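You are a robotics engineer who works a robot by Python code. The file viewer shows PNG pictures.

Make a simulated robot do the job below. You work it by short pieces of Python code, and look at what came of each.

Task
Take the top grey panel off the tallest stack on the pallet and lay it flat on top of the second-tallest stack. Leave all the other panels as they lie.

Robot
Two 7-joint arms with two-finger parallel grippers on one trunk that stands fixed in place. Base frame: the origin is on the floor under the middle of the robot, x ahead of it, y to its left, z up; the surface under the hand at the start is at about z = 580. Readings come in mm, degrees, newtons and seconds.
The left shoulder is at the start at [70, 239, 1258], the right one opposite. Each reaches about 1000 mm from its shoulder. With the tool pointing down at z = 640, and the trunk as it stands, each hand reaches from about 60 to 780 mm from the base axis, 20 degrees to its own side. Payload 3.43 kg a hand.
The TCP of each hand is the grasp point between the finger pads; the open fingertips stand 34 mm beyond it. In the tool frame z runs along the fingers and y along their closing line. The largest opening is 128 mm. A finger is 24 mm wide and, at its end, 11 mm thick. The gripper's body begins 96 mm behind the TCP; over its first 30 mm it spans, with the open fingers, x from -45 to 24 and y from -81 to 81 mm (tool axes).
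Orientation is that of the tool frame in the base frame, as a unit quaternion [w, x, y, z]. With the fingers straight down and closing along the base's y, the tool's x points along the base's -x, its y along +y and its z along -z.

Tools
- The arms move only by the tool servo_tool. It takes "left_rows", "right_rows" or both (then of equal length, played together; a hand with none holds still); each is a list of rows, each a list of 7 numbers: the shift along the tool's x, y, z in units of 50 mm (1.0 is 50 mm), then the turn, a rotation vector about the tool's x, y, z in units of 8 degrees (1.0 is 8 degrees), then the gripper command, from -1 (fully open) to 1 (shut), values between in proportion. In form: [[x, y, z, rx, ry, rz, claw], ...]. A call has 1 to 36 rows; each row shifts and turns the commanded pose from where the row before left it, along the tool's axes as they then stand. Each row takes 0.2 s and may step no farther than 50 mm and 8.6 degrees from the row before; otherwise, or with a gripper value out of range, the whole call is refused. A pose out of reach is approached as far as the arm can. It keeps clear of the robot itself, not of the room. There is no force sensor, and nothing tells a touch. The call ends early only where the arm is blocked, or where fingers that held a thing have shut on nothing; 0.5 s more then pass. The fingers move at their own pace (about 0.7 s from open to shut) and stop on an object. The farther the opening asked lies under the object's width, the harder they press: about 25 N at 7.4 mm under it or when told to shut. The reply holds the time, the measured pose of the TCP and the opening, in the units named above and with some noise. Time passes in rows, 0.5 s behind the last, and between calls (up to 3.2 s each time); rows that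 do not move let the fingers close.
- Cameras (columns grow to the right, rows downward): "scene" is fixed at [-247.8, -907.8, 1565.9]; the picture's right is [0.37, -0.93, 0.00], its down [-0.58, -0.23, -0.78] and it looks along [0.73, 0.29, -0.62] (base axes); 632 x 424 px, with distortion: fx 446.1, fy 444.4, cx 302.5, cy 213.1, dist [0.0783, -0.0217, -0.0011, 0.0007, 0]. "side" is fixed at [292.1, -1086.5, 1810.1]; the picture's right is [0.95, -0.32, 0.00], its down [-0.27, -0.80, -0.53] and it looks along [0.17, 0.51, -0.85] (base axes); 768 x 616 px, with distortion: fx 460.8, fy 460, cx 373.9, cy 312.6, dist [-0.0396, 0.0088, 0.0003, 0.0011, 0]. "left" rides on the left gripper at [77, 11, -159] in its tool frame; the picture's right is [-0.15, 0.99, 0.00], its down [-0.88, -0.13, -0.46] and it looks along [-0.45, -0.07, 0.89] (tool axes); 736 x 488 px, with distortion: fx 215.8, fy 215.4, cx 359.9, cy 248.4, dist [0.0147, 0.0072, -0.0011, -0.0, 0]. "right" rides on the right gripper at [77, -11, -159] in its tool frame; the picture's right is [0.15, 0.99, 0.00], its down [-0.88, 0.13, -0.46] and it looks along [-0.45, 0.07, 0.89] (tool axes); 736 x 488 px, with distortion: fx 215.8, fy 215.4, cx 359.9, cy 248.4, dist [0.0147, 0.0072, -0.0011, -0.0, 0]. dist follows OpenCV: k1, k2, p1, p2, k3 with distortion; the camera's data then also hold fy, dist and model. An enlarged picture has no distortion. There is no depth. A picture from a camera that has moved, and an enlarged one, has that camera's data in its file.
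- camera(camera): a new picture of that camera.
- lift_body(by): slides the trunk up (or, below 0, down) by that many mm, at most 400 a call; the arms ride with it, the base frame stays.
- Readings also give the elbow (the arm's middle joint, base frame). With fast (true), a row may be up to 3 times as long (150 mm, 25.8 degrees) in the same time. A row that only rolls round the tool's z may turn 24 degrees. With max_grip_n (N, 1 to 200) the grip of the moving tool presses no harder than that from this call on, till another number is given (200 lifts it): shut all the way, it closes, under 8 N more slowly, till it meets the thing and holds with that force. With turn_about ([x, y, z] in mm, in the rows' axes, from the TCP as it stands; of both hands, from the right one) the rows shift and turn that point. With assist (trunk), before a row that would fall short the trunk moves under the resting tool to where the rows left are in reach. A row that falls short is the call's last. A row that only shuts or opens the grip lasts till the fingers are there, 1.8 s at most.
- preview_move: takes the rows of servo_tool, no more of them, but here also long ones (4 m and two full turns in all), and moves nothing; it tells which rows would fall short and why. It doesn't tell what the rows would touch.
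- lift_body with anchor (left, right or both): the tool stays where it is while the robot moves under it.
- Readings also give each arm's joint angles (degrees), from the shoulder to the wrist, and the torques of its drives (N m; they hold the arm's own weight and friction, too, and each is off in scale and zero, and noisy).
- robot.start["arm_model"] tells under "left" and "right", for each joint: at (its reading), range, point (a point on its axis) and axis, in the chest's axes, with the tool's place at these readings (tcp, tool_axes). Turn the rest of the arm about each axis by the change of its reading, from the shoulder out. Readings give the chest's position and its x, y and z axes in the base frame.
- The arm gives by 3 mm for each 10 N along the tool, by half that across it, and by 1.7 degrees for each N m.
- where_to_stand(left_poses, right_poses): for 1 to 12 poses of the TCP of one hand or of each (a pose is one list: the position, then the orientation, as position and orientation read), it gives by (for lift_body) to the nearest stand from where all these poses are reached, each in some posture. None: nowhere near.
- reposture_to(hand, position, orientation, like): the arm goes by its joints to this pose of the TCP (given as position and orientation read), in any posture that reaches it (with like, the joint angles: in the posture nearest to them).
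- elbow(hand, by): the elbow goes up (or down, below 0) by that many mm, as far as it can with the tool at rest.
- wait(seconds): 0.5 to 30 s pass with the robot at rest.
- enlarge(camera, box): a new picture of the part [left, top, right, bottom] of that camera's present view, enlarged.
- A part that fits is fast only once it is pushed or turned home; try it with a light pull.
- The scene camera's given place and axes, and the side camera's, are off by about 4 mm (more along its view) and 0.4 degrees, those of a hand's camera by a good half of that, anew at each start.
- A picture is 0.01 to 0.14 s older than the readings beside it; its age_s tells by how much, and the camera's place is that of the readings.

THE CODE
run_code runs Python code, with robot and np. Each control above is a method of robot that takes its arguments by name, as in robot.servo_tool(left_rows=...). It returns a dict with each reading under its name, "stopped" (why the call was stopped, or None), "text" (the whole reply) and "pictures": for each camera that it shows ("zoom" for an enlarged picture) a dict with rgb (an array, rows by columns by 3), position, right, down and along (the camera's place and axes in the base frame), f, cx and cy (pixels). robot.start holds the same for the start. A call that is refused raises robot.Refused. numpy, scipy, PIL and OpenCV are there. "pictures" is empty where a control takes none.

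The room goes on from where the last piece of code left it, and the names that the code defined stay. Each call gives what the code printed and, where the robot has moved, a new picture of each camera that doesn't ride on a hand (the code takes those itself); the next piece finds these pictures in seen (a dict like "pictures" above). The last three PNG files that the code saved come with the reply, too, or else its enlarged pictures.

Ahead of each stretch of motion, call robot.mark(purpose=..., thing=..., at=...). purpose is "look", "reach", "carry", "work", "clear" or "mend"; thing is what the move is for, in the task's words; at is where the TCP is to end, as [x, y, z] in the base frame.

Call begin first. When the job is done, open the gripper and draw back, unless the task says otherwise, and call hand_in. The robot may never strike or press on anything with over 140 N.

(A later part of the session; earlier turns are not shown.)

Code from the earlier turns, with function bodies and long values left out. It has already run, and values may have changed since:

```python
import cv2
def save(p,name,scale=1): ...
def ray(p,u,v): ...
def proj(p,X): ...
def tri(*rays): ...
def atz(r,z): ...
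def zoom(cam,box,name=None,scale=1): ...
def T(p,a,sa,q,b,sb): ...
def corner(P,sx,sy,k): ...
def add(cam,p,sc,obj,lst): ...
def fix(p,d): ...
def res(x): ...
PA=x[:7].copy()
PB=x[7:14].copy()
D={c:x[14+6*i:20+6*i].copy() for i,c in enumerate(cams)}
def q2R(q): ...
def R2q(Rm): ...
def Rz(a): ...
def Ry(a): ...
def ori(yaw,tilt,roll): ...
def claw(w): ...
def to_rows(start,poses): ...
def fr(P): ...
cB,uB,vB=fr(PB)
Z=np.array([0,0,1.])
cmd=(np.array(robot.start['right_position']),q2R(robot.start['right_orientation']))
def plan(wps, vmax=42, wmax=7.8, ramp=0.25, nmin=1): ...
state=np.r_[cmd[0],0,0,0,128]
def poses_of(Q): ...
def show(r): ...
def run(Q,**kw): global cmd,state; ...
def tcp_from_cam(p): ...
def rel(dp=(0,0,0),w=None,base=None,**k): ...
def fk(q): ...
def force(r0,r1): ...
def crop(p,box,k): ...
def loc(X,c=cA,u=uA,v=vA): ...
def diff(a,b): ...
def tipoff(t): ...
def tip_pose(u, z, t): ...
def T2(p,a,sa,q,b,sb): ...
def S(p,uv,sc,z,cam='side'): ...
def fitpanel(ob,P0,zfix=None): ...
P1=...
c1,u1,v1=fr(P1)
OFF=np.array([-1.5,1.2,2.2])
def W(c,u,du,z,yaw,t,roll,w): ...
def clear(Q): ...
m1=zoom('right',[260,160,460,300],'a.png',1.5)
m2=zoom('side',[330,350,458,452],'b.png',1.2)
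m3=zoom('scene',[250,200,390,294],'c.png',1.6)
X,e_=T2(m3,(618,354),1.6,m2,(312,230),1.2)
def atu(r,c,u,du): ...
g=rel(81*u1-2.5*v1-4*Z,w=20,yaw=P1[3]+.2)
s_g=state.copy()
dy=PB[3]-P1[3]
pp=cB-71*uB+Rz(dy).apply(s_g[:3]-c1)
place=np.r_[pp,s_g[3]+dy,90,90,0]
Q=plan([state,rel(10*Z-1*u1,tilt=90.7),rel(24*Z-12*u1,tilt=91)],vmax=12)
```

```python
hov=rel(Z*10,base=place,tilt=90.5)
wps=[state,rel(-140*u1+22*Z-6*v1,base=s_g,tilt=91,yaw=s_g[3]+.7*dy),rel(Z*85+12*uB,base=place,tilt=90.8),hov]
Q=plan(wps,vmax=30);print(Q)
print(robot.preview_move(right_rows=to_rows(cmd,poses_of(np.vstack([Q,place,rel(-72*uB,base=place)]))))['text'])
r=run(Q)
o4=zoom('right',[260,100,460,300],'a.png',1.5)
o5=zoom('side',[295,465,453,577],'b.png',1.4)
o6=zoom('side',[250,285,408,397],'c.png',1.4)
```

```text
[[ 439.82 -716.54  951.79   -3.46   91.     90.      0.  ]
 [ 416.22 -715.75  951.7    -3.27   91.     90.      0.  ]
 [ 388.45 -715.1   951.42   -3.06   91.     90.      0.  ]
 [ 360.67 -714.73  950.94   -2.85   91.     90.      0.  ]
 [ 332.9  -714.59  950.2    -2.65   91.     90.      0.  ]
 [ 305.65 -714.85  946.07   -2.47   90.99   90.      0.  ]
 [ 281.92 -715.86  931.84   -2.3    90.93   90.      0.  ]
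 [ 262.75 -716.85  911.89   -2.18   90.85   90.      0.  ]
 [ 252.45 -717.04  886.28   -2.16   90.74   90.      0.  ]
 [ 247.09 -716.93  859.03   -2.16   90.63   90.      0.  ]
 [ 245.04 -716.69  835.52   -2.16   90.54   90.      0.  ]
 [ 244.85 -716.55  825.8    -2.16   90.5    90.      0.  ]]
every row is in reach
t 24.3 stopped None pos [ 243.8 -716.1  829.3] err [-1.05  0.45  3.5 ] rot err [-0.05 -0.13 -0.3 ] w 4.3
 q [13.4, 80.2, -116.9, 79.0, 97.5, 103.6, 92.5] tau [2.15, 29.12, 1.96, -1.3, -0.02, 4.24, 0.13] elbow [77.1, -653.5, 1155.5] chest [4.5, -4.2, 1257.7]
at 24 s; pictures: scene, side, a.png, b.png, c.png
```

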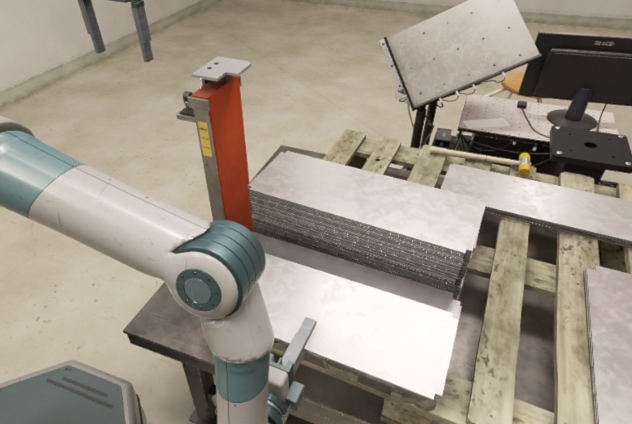

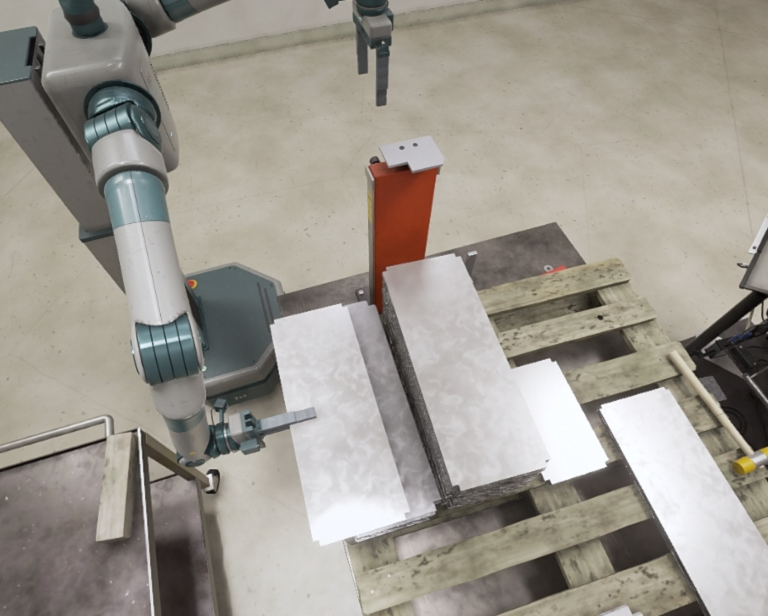

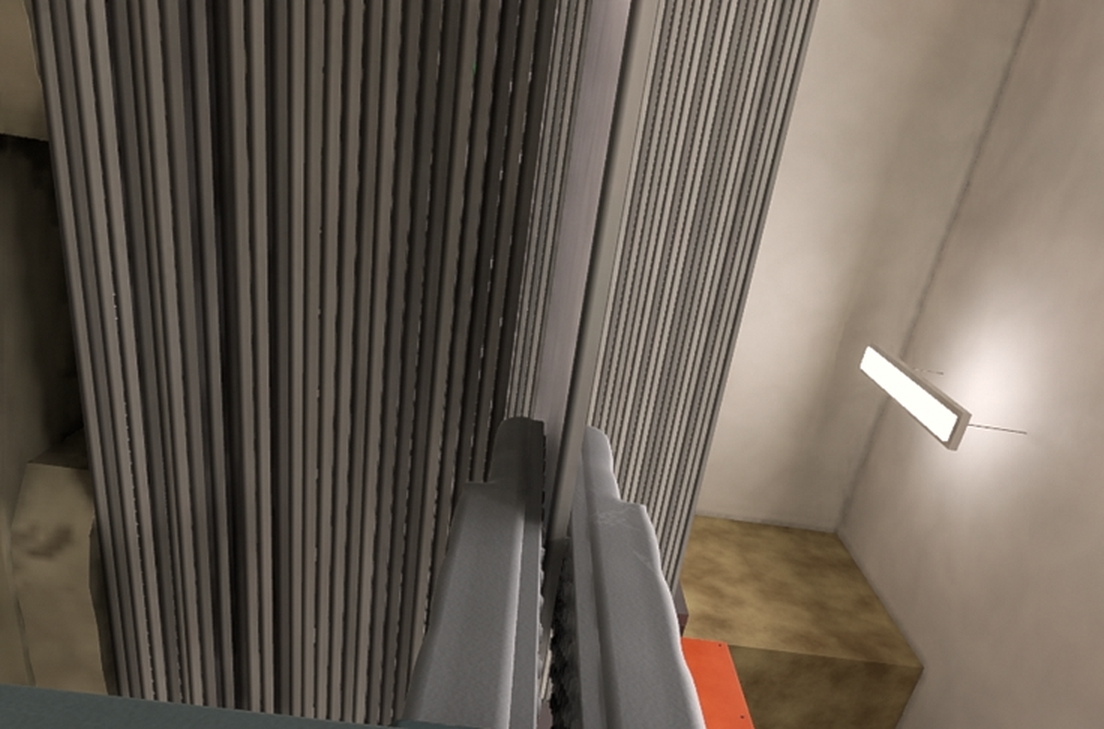

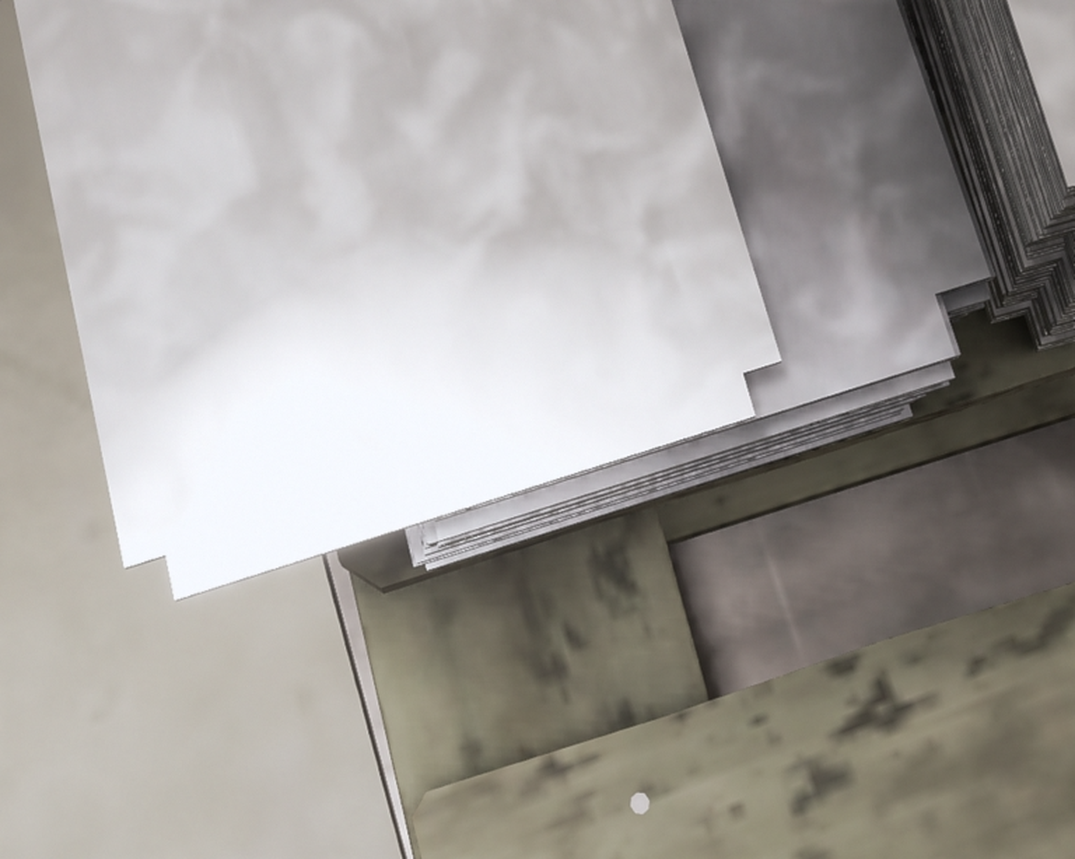

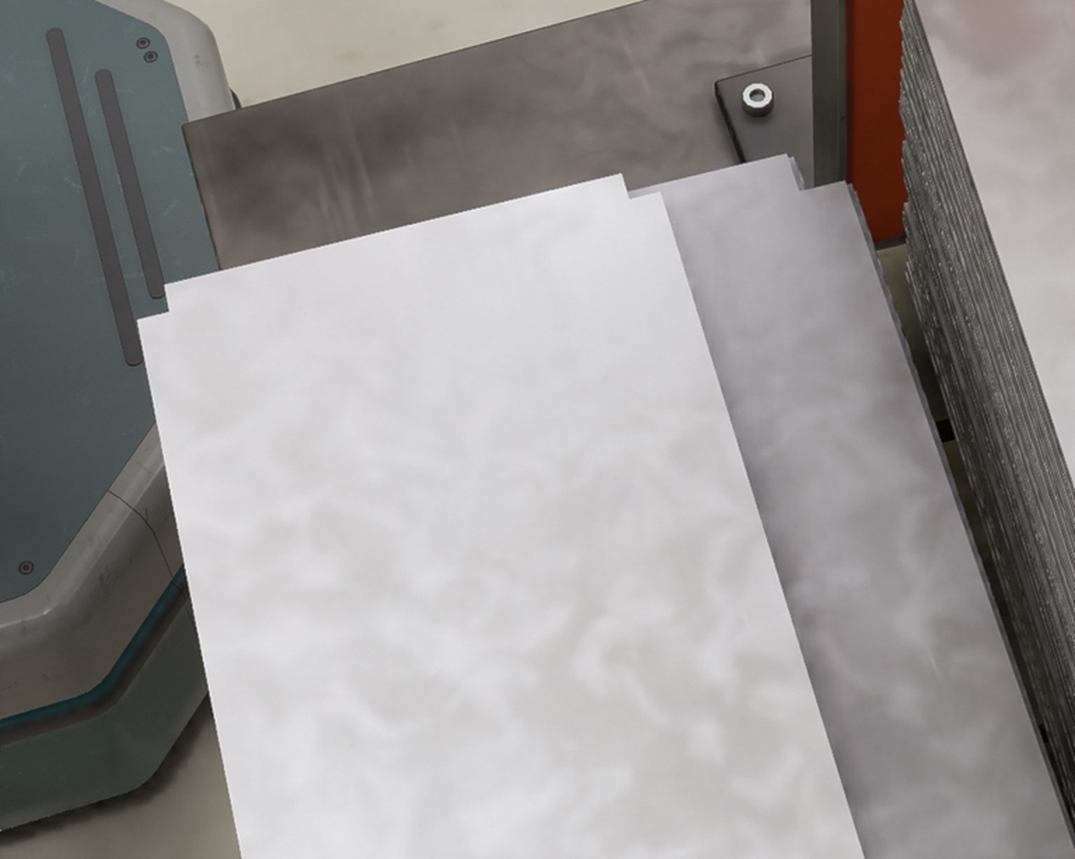

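```python
ob=[('side',o5,1.4,(-1,-1,'L'),(124,568)),('side',o5,1.4,(-1,-1,'S'),(175,600)),('side',o5,1.4,(1,-1,'L'),(781,361)),('side',o5,1.4,(1,-1,'S'),(756,415)),('side',o6,1.4,(-1,1,'L'),(137,321)),('side',o6,1.4,(-1,1,'S'),(164,285)),('side',o6,1.4,(1,1,'S'),(622,174)),('side',o6,1.4,(1,1,'L'),(661,192))]
P2=fitpanel(ob,np.r_[312,-716,832,-2.4,PA[4:]]);print(loc(P2[:3],cB,uB,vB))
for uv,du in [((505,400),-98),((548,0),-98),((590,400),-169),((655,0),-169),((535,400),27),((587,0),27)]: print(loc(atu(ray(o4,uv[0]/1.5,uv[1]/1.5),cB,uB,du),cB,uB,vB))
o7=zoom('right',[310,140,430,220],'a.png',1.5)
o8=zoom('side',[100,390,260,510],'b.png',1.2)
```

```text
fit [ 313.37 -716.63  832.82   -2.34] rms 0.5820085434733976
[-69.96  -0.86 832.82]
[-98.    10.79 812.67]
[-98.    98.11 810.9 ]
[-169.     35.28  827.2 ]
[-169.     91.64  826.29]
[ 27.   -26.73 824.44]
[ 27.   115.38 822.19]
at 24 s; pictures: a.png, b.png
```

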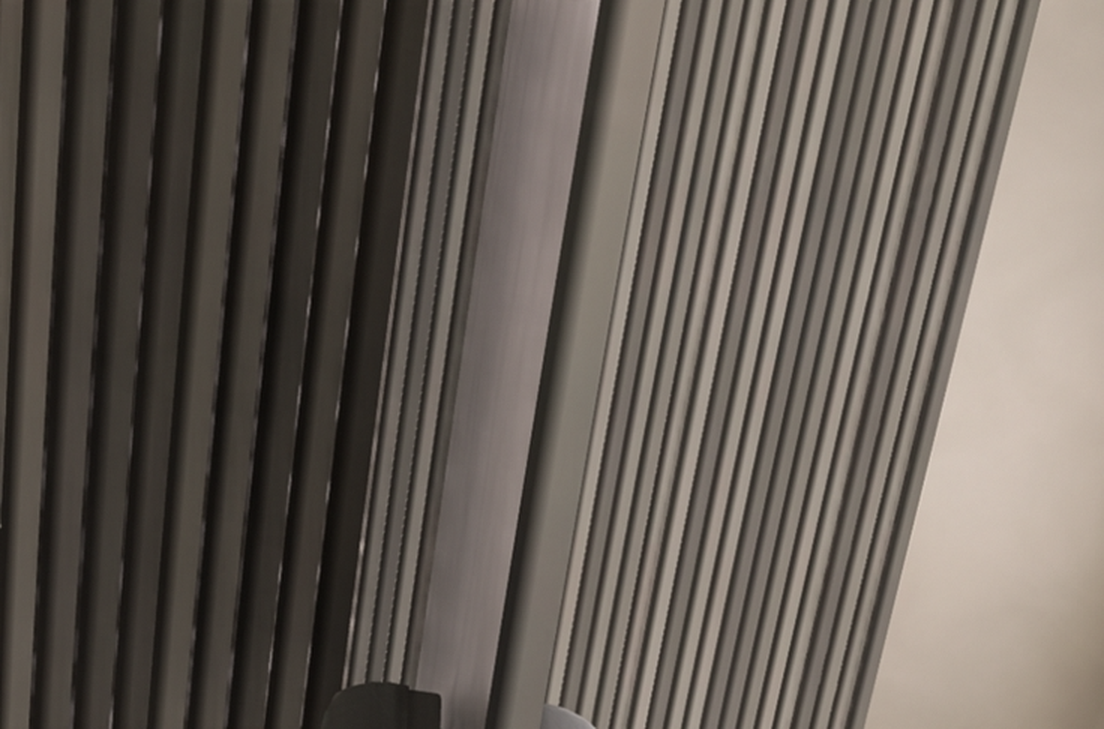

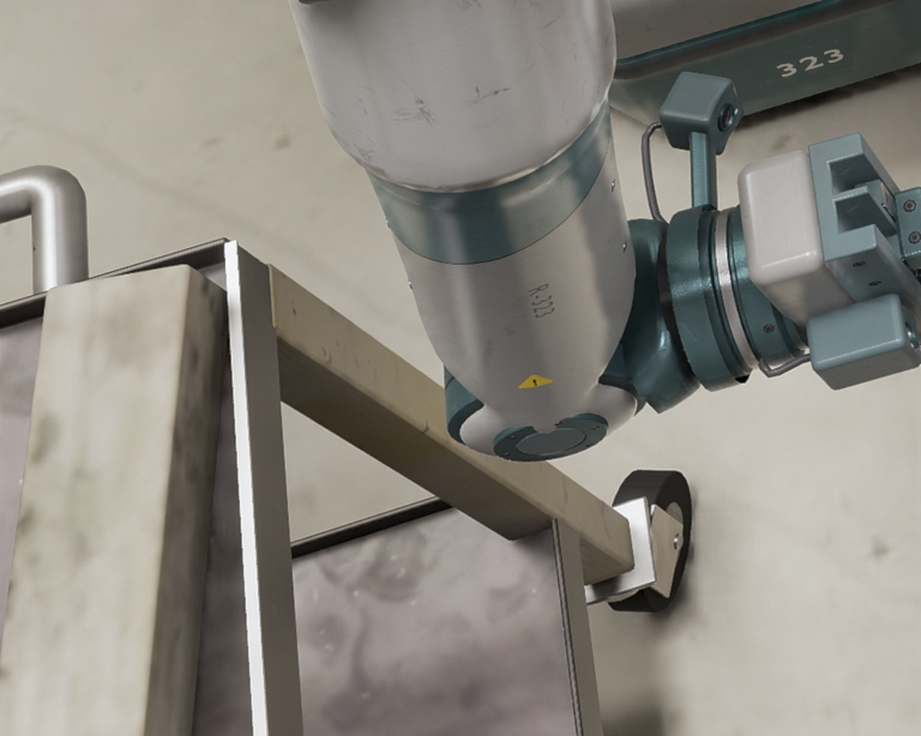

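```python
print('axle',S(o8,(677,541),1.2,50))
for zb in (100,130,160):
    B=S(o8,(630,530),1.2,zb);o,d=ray(fix(o8,D['side']),268/1.2,265/1.2)
    t=(B-o)[:2]@d[:2]/(d[:2]@d[:2]);Tp=o+t*d;print(B,Tp,S(o8,(238,241),1.2,Tp[2]+40),S(o8,(300,735),1.2,Tp[2]))
push0=rel(-68*uB+12*Z,base=place,w=14)
print(robot.preview_move(right_rows=to_rows(cmd,poses_of([place,rel(-68*uB,base=place),push0,rel(80*uB,base=push0),rel(30*uB+120*Z,base=push0)])))['text'])
```

```text
axle [-149.07 -560.67   50.  ]
[-164.21 -559.32  100.  ] [-161.74 -557.21  646.27] [-158.32 -559.9   686.27] [-161.69 -767.3   646.27]
[-156.26 -568.58  130.  ] [-153.83 -566.51  666.69] [-150.19 -569.48  706.69] [-153.78 -772.91  666.69]
[-148.31 -577.83  160.  ] [-145.92 -575.8   687.12] [-142.06 -579.06  727.12] [-145.87 -778.52  687.12]
every row is in reach
at 24 s; pictures: scene, side
```

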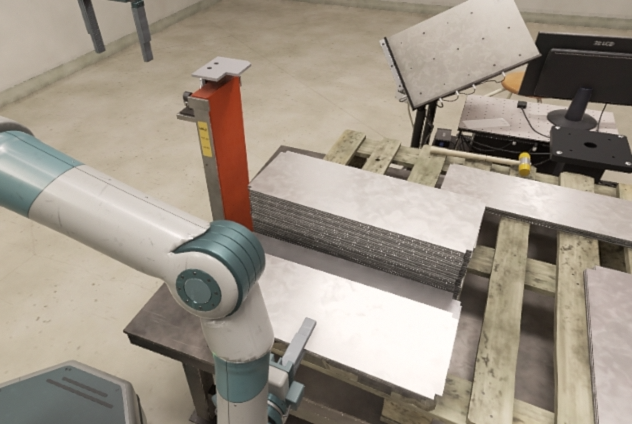

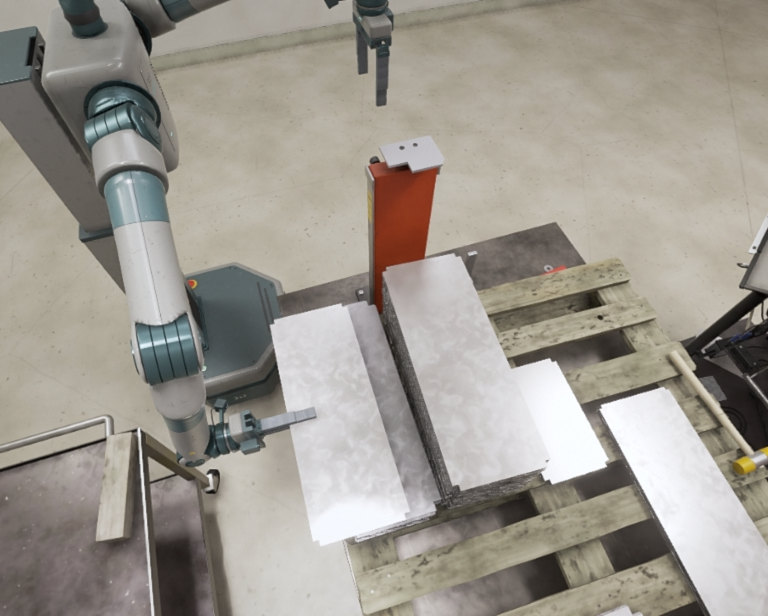

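```python
pl=rel(-.5*Z+.5*vB,base=place)
Q=np.vstack([plan([state,pl],vmax=5),pl,rel(w=20,base=pl)])
r=run(Q)
assert r['stopped'] is None and r['right_width']>15
push0=rel(-70*uB+14.5*Z,w=20)
robot.mark(purpose='clear',thing='top grey panel',at=[float(x) for x in push0[:3]+OFF])
b=rel(-69*uB+1.5*Z)
Q=np.vstack([plan([state,b],vmax=28),rel(-71*uB+7*Z),push0])
r=run(Q)
q1=zoom('right',[300,160,420,240],'a.png',1.5)
q2=zoom('side',[295,465,453,577],'b.png',1.4)
q3=zoom('side',[240,290,420,440],'c.png',1.4)
```

```text
t 26.7 stopped None pos [ 244.3 -713.7  818.3] err [-0.57  2.35  3.  ] rot err [-0.06 -0.17 -0.3 ] w 19.9
 q [12.7, 78.7, -116.7, 77.3, 98.1, 103.5, 92.9] tau [-0.68, 24.05, -0.03, -1.07, -0.12, 0.66, 0.19] elbow [79.8, -653.7, 1143.5] chest [5.0, -4.4, 1257.7]
t 28.6 stopped None pos [ 174.2 -711.   832.4] err [-0.73  2.16  2.6 ] rot err [-0.35 -0.22 -0.24] w 19.9
 q [0.4, 78.8, -112.6, 77.5, 97.7, 111.8, 92.9] tau [-3.28, 25.15, -1.15, -0.01, -0.33, 0.75, 0.2] elbow [58.8, -655.2, 1145.5] chest [4.7, -4.2, 1257.5]
at 29 s; pictures: scene, side, a.png, b.png, c.png
```

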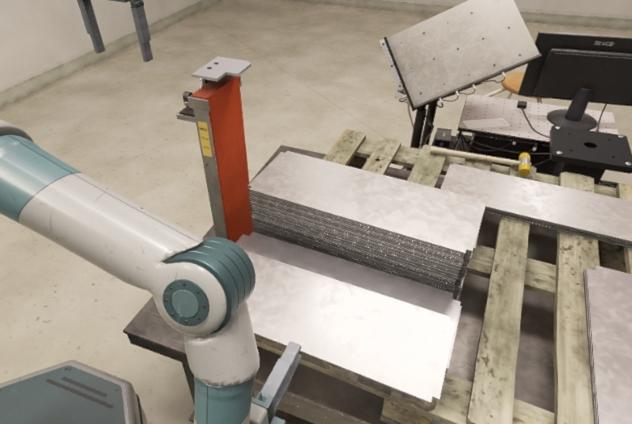

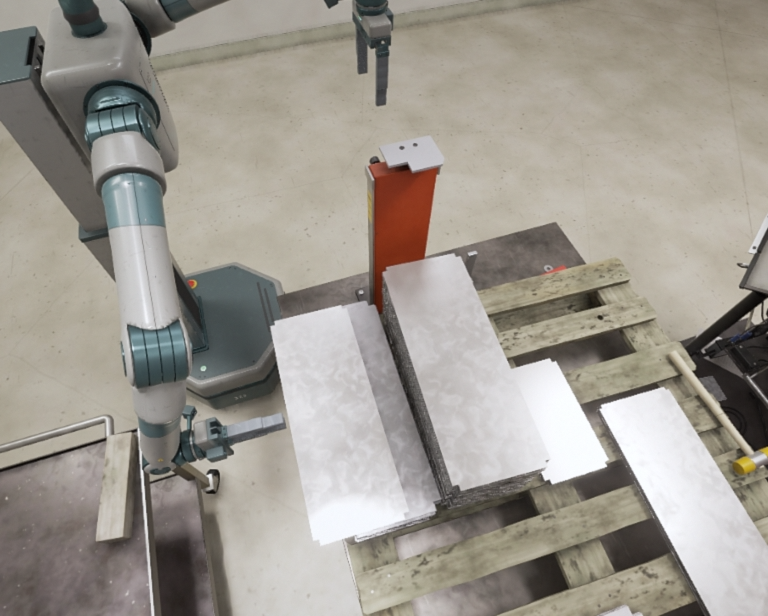

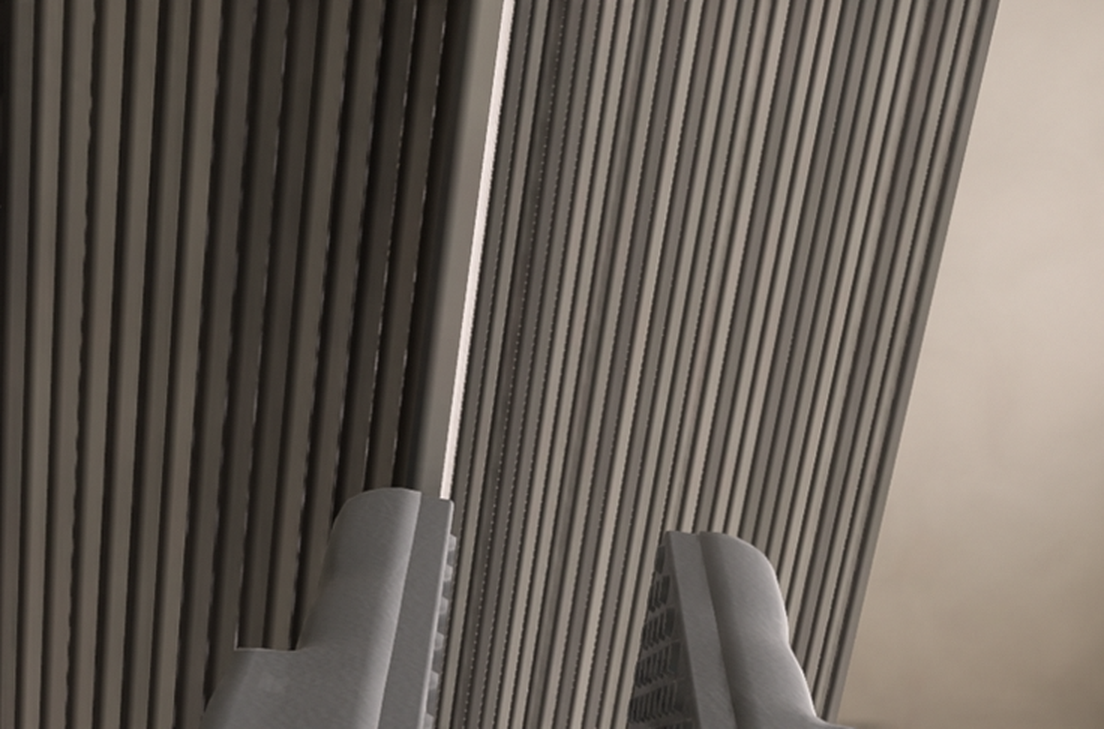

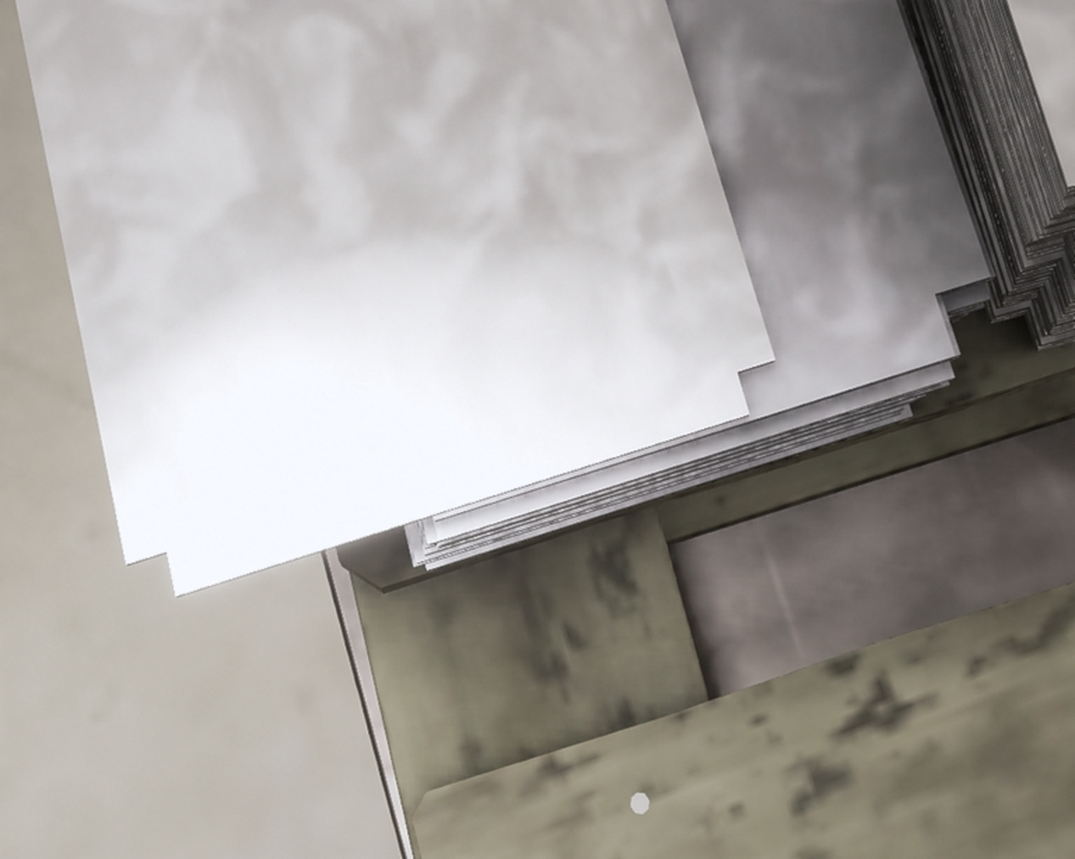

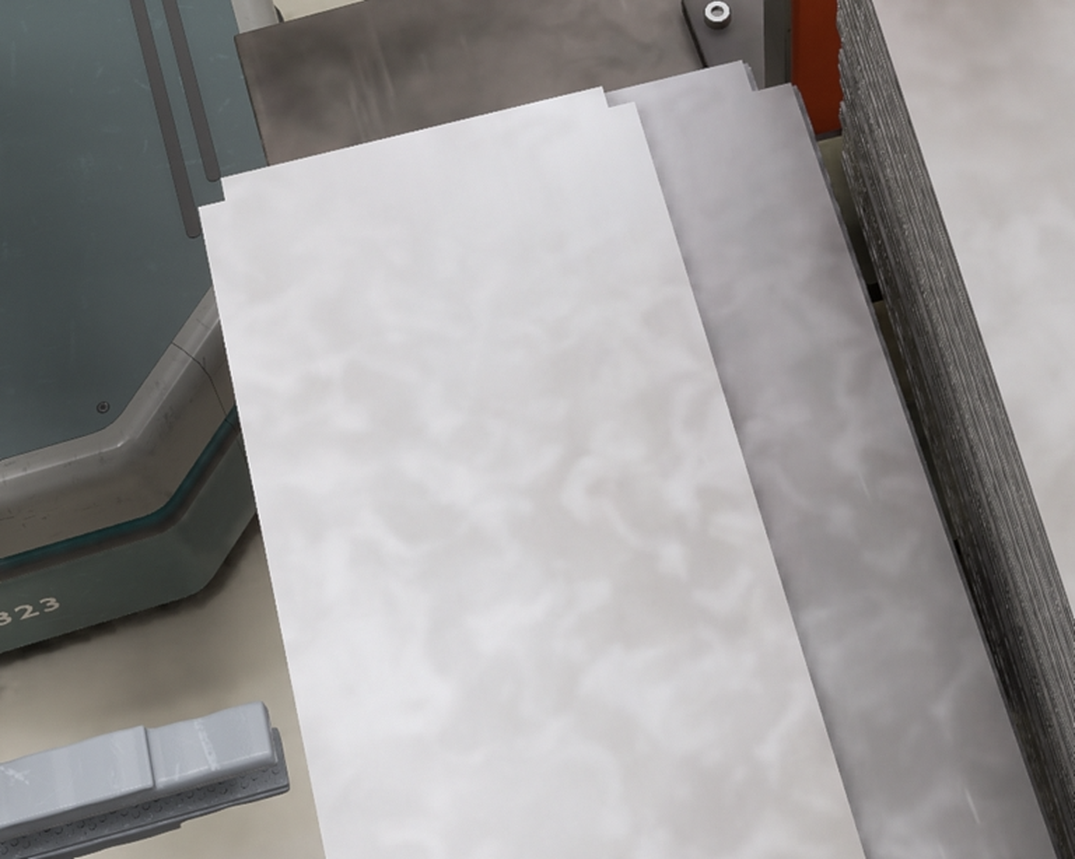

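```python
ob=[('side',q2,1.4,(-1,-1,'L'),(126,565)),('side',q2,1.4,(-1,-1,'S'),(176,597)),('side',q2,1.4,(1,-1,'L'),(775,360)),('side',q2,1.4,(1,-1,'S'),(750,414)),('side',q3,1.4,(-1,1,'L'),(198,208)),('side',q3,1.4,(-1,1,'S'),(221,178)),('side',q3,1.4,(1,1,'S'),(602,86)),('side',q3,1.4,(1,1,'L'),(635,102))]
P3=fitpanel(ob,P2,822.8);l3=loc(P3[:3],cB,uB,vB);print(l3)
tip=loc(S(q3,(289,783),1.4,824),cB,uB,vB);print(tip)
d=-98-1.5-tip[0];print(d);assert 72<d<84
end=rel(d*uB+1.2*Z-1*vB)
robot.mark(purpose='work',thing='top grey panel, now on the second-tallest stack',at=[float(x) for x in end[:3]+OFF])
a=rel(6*uB+1*Z)
r=run(np.vstack([a,plan([a,end],vmax=15)]))
q4=zoom('right',[300,160,420,240],'a.png',1.5)
q5=zoom('side',[330,465,458,567],'b.png',1.4)
q6=zoom('side',[260,290,440,440],'c.png',1.4)
```

```text
fit [ 312.86 -714.68  822.81   -2.31] rms 0.35697964790936504
[-70.55   1.07 822.81]
[-176.69  -11.64  824.  ]
77.19274978730442
t 30.6 stopped None pos [ 251.6 -712.6  831.3] err [-0.42  4.74  0.3 ] rot err [-0.06 -0.06 -0.07] w 19.4
 q [6.9, 81.5, -107.5, 80.0, 95.2, 100.5, 92.1] tau [0.71, 24.25, 1.41, -0.97, -0.25, 0.15, 0.16] elbow [71.6, -658.4, 1163.8] chest [2.9, -2.4, 1257.9]
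at 31 s; pictures: scene, side, a.png, b.png, c.png
```

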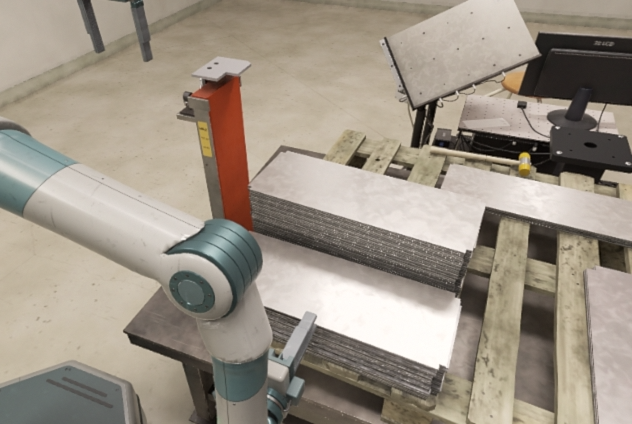

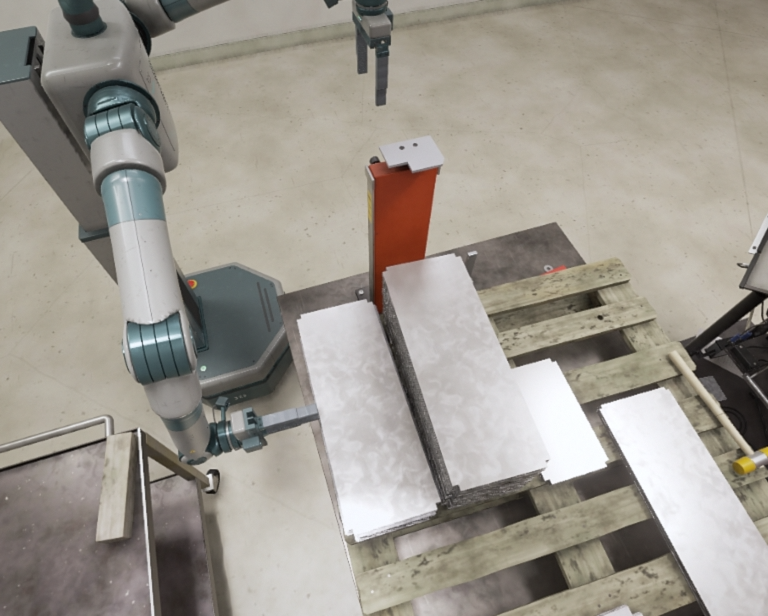

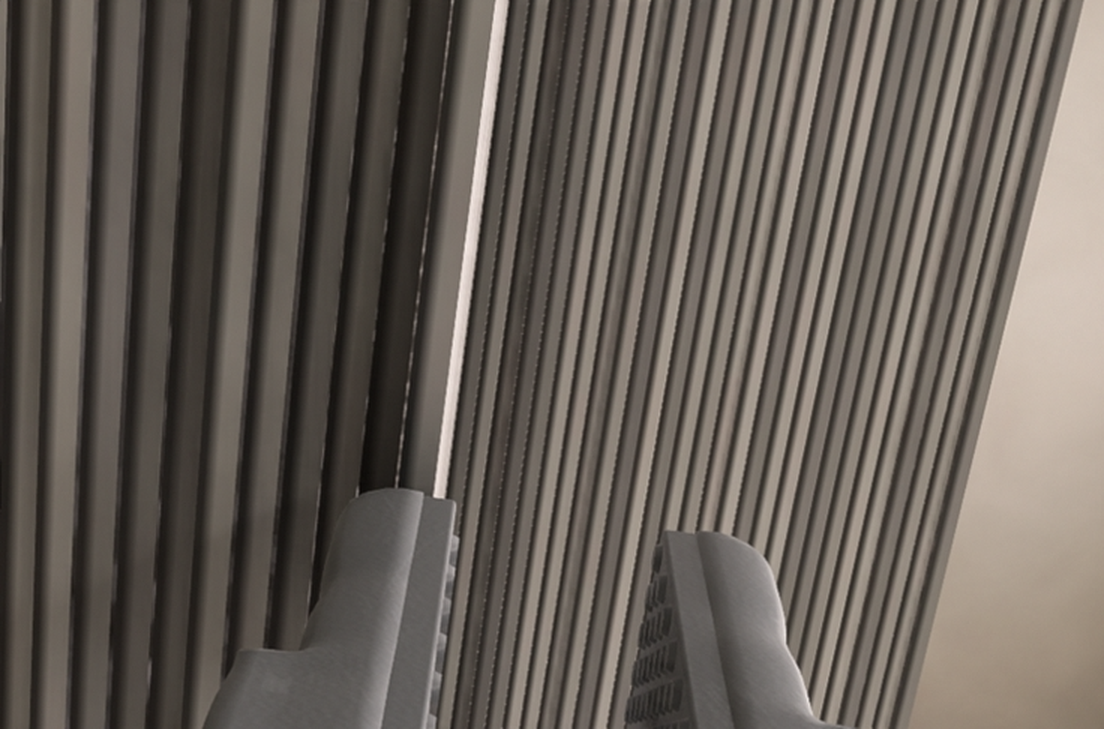

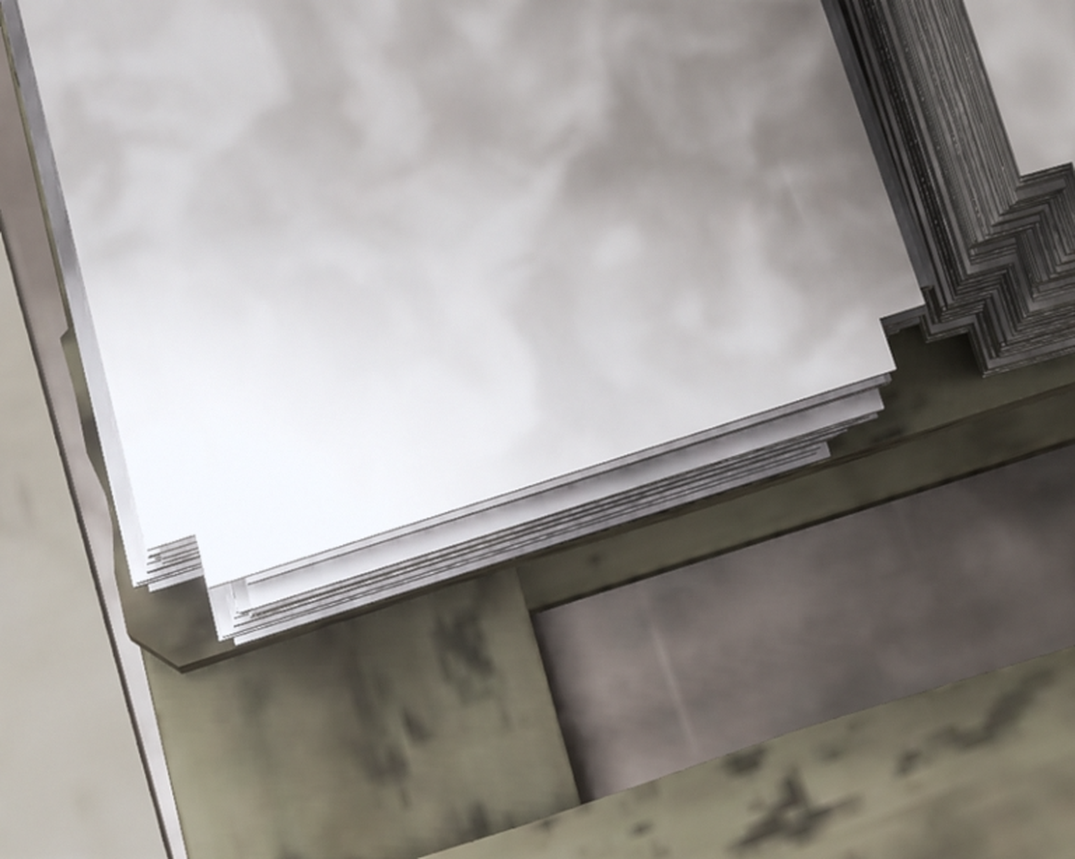

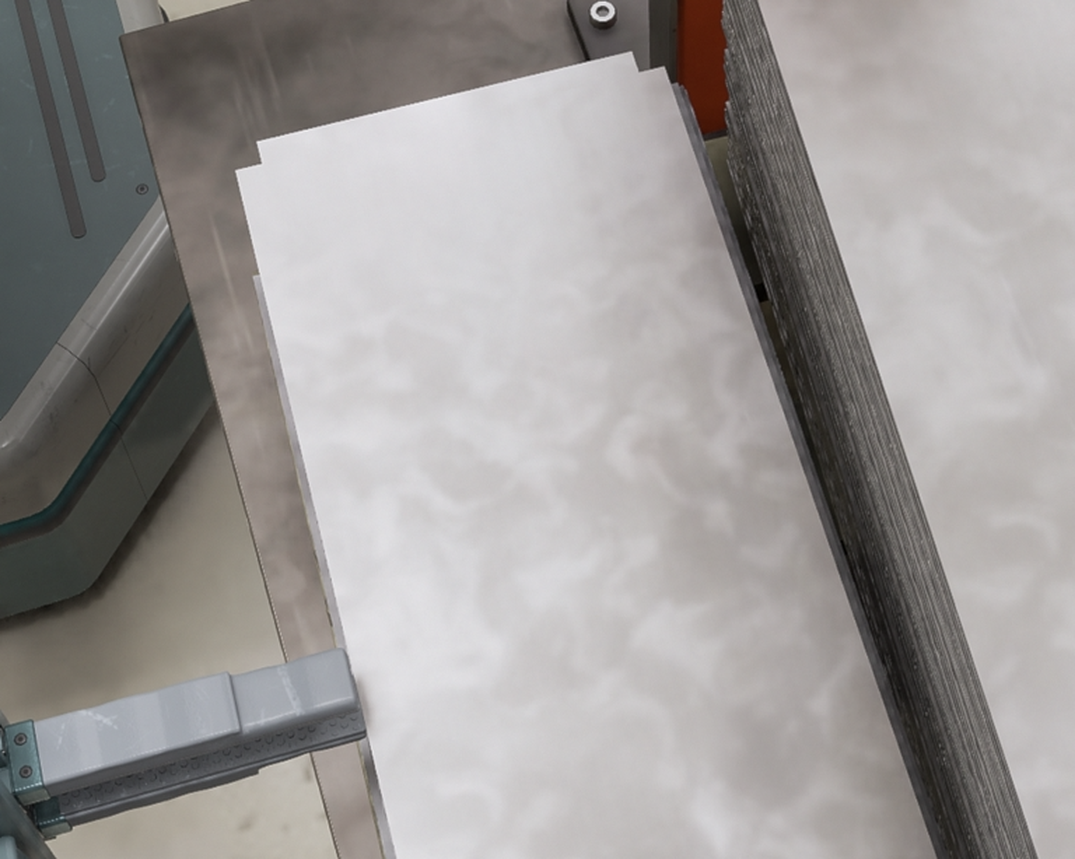

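```python
fin=rel(-55*uB+150*Z,w=128)
robot.mark(purpose='clear',thing='top grey panel, now on the second-tallest stack',at=[float(x) for x in fin[:3]+OFF])
Q=plan([state,rel(-16*uB+2*Z,w=22),rel(-42*uB+45*Z,w=70),fin],vmax=40)
r=run(Q)
f1=zoom('scene',[190,130,500,415],'a.png',1.8)
f2=zoom('side',[280,235,630,560],'b.png',1.4)
f3=zoom('scene',[385,280,490,410],'c.png',1.5)
f4=zoom('side',[330,465,458,567])
print('shift since push',cv2.phaseCorrelate(q5['rgb'].mean(2),f4['rgb'].mean(2)))
ob=[('side',q5,1.4,(-1,-1,'L'),(147,549)),('side',q5,1.4,(1,-1,'L'),(925,304)),('side',q5,1.4,(1,-1,'S'),(896,370)),('side',q6,1.4,(-1,1,'L'),(235,171)),('side',q6,1.4,(-1,1,'S'),(257,142)),('side',q6,1.4,(1,1,'S'),(631,52)),('side',q6,1.4,(1,1,'L'),(664,67))]
P4=fitpanel(ob,P3);print(loc(P4[:3],cB,uB,vB),P4[3]-PB[3])
```

```text
t 32.3 stopped None pos [ 197.  -712.2  984.4] err [-0.06  2.88  3.4 ] rot err [-0.11  0.   -0.01] w 128.1
 q [1.3, 100.7, -108.5, 99.9, 89.1, 107.2, 90.6] tau [-2.16, 24.59, -1.26, -0.87, -0.4, 0.92, 0.16] elbow [59.0, -662.7, 1309.6] chest [2.9, -3.3, 1257.3]
shift since push ((0.036907728673782, 0.5013069484329549), 0.9691694310063338)
fit [ 380.3  -717.32  822.83   -2.26] rms 0.48744659563793125
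[ -3.06   1.21 822.83] 0.1069435936078027
at 32 s; pictures: scene, side, a.png, b.png, c.png
```

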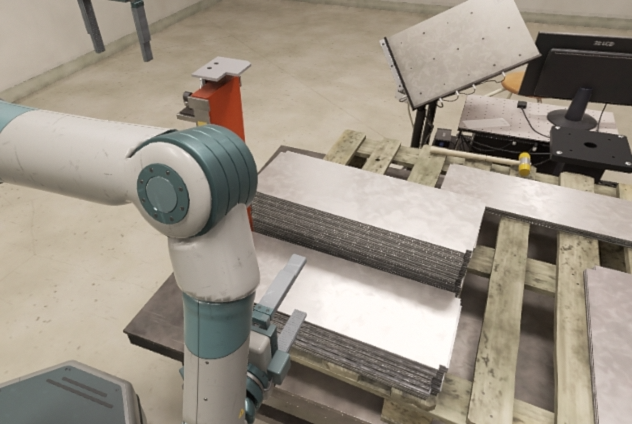

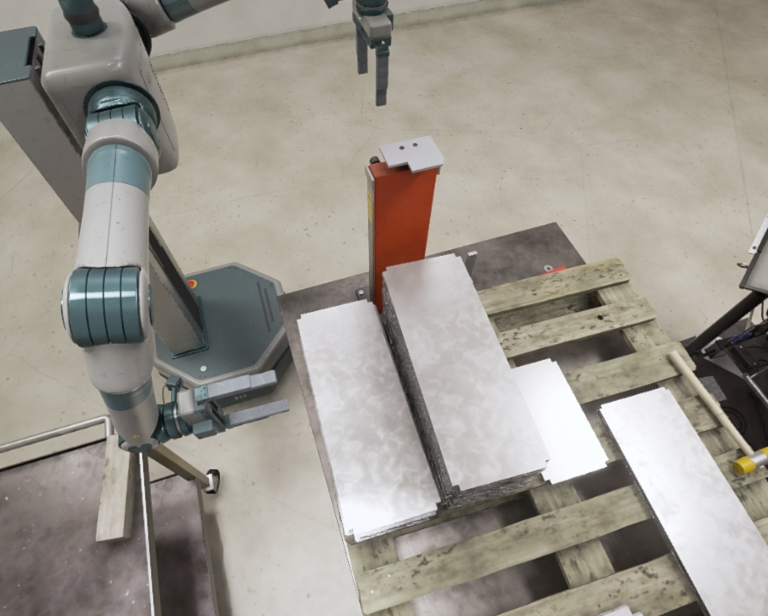

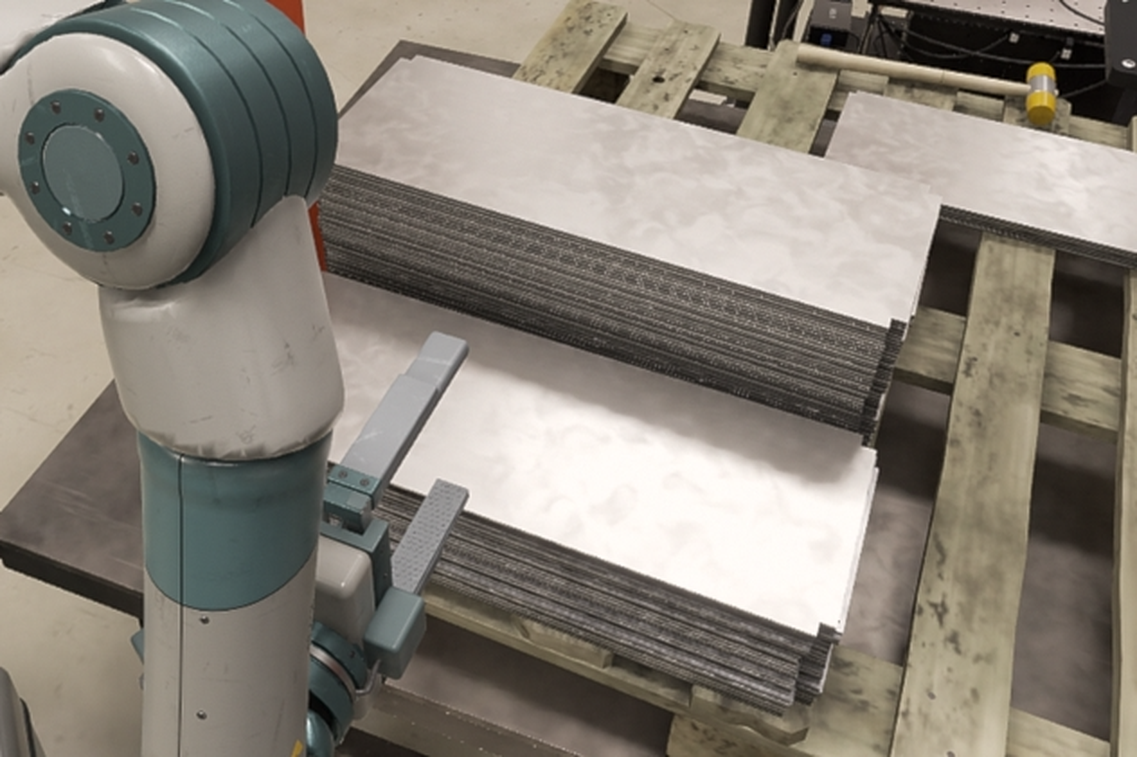

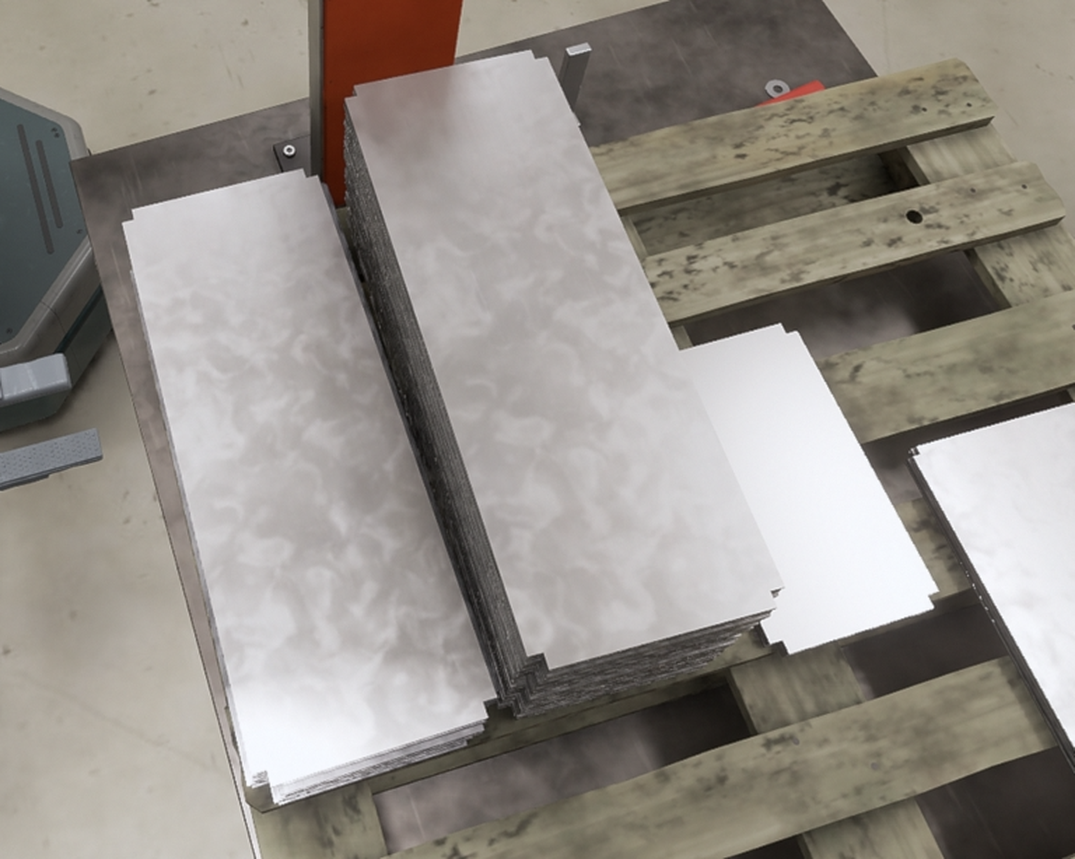

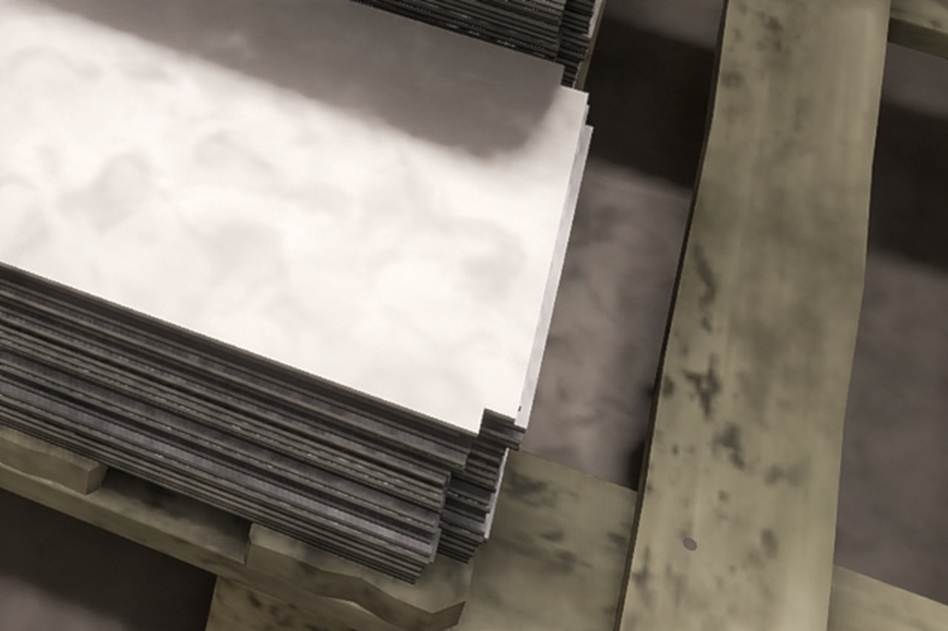

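Request:
hand_in()

```text
Handed in.
```

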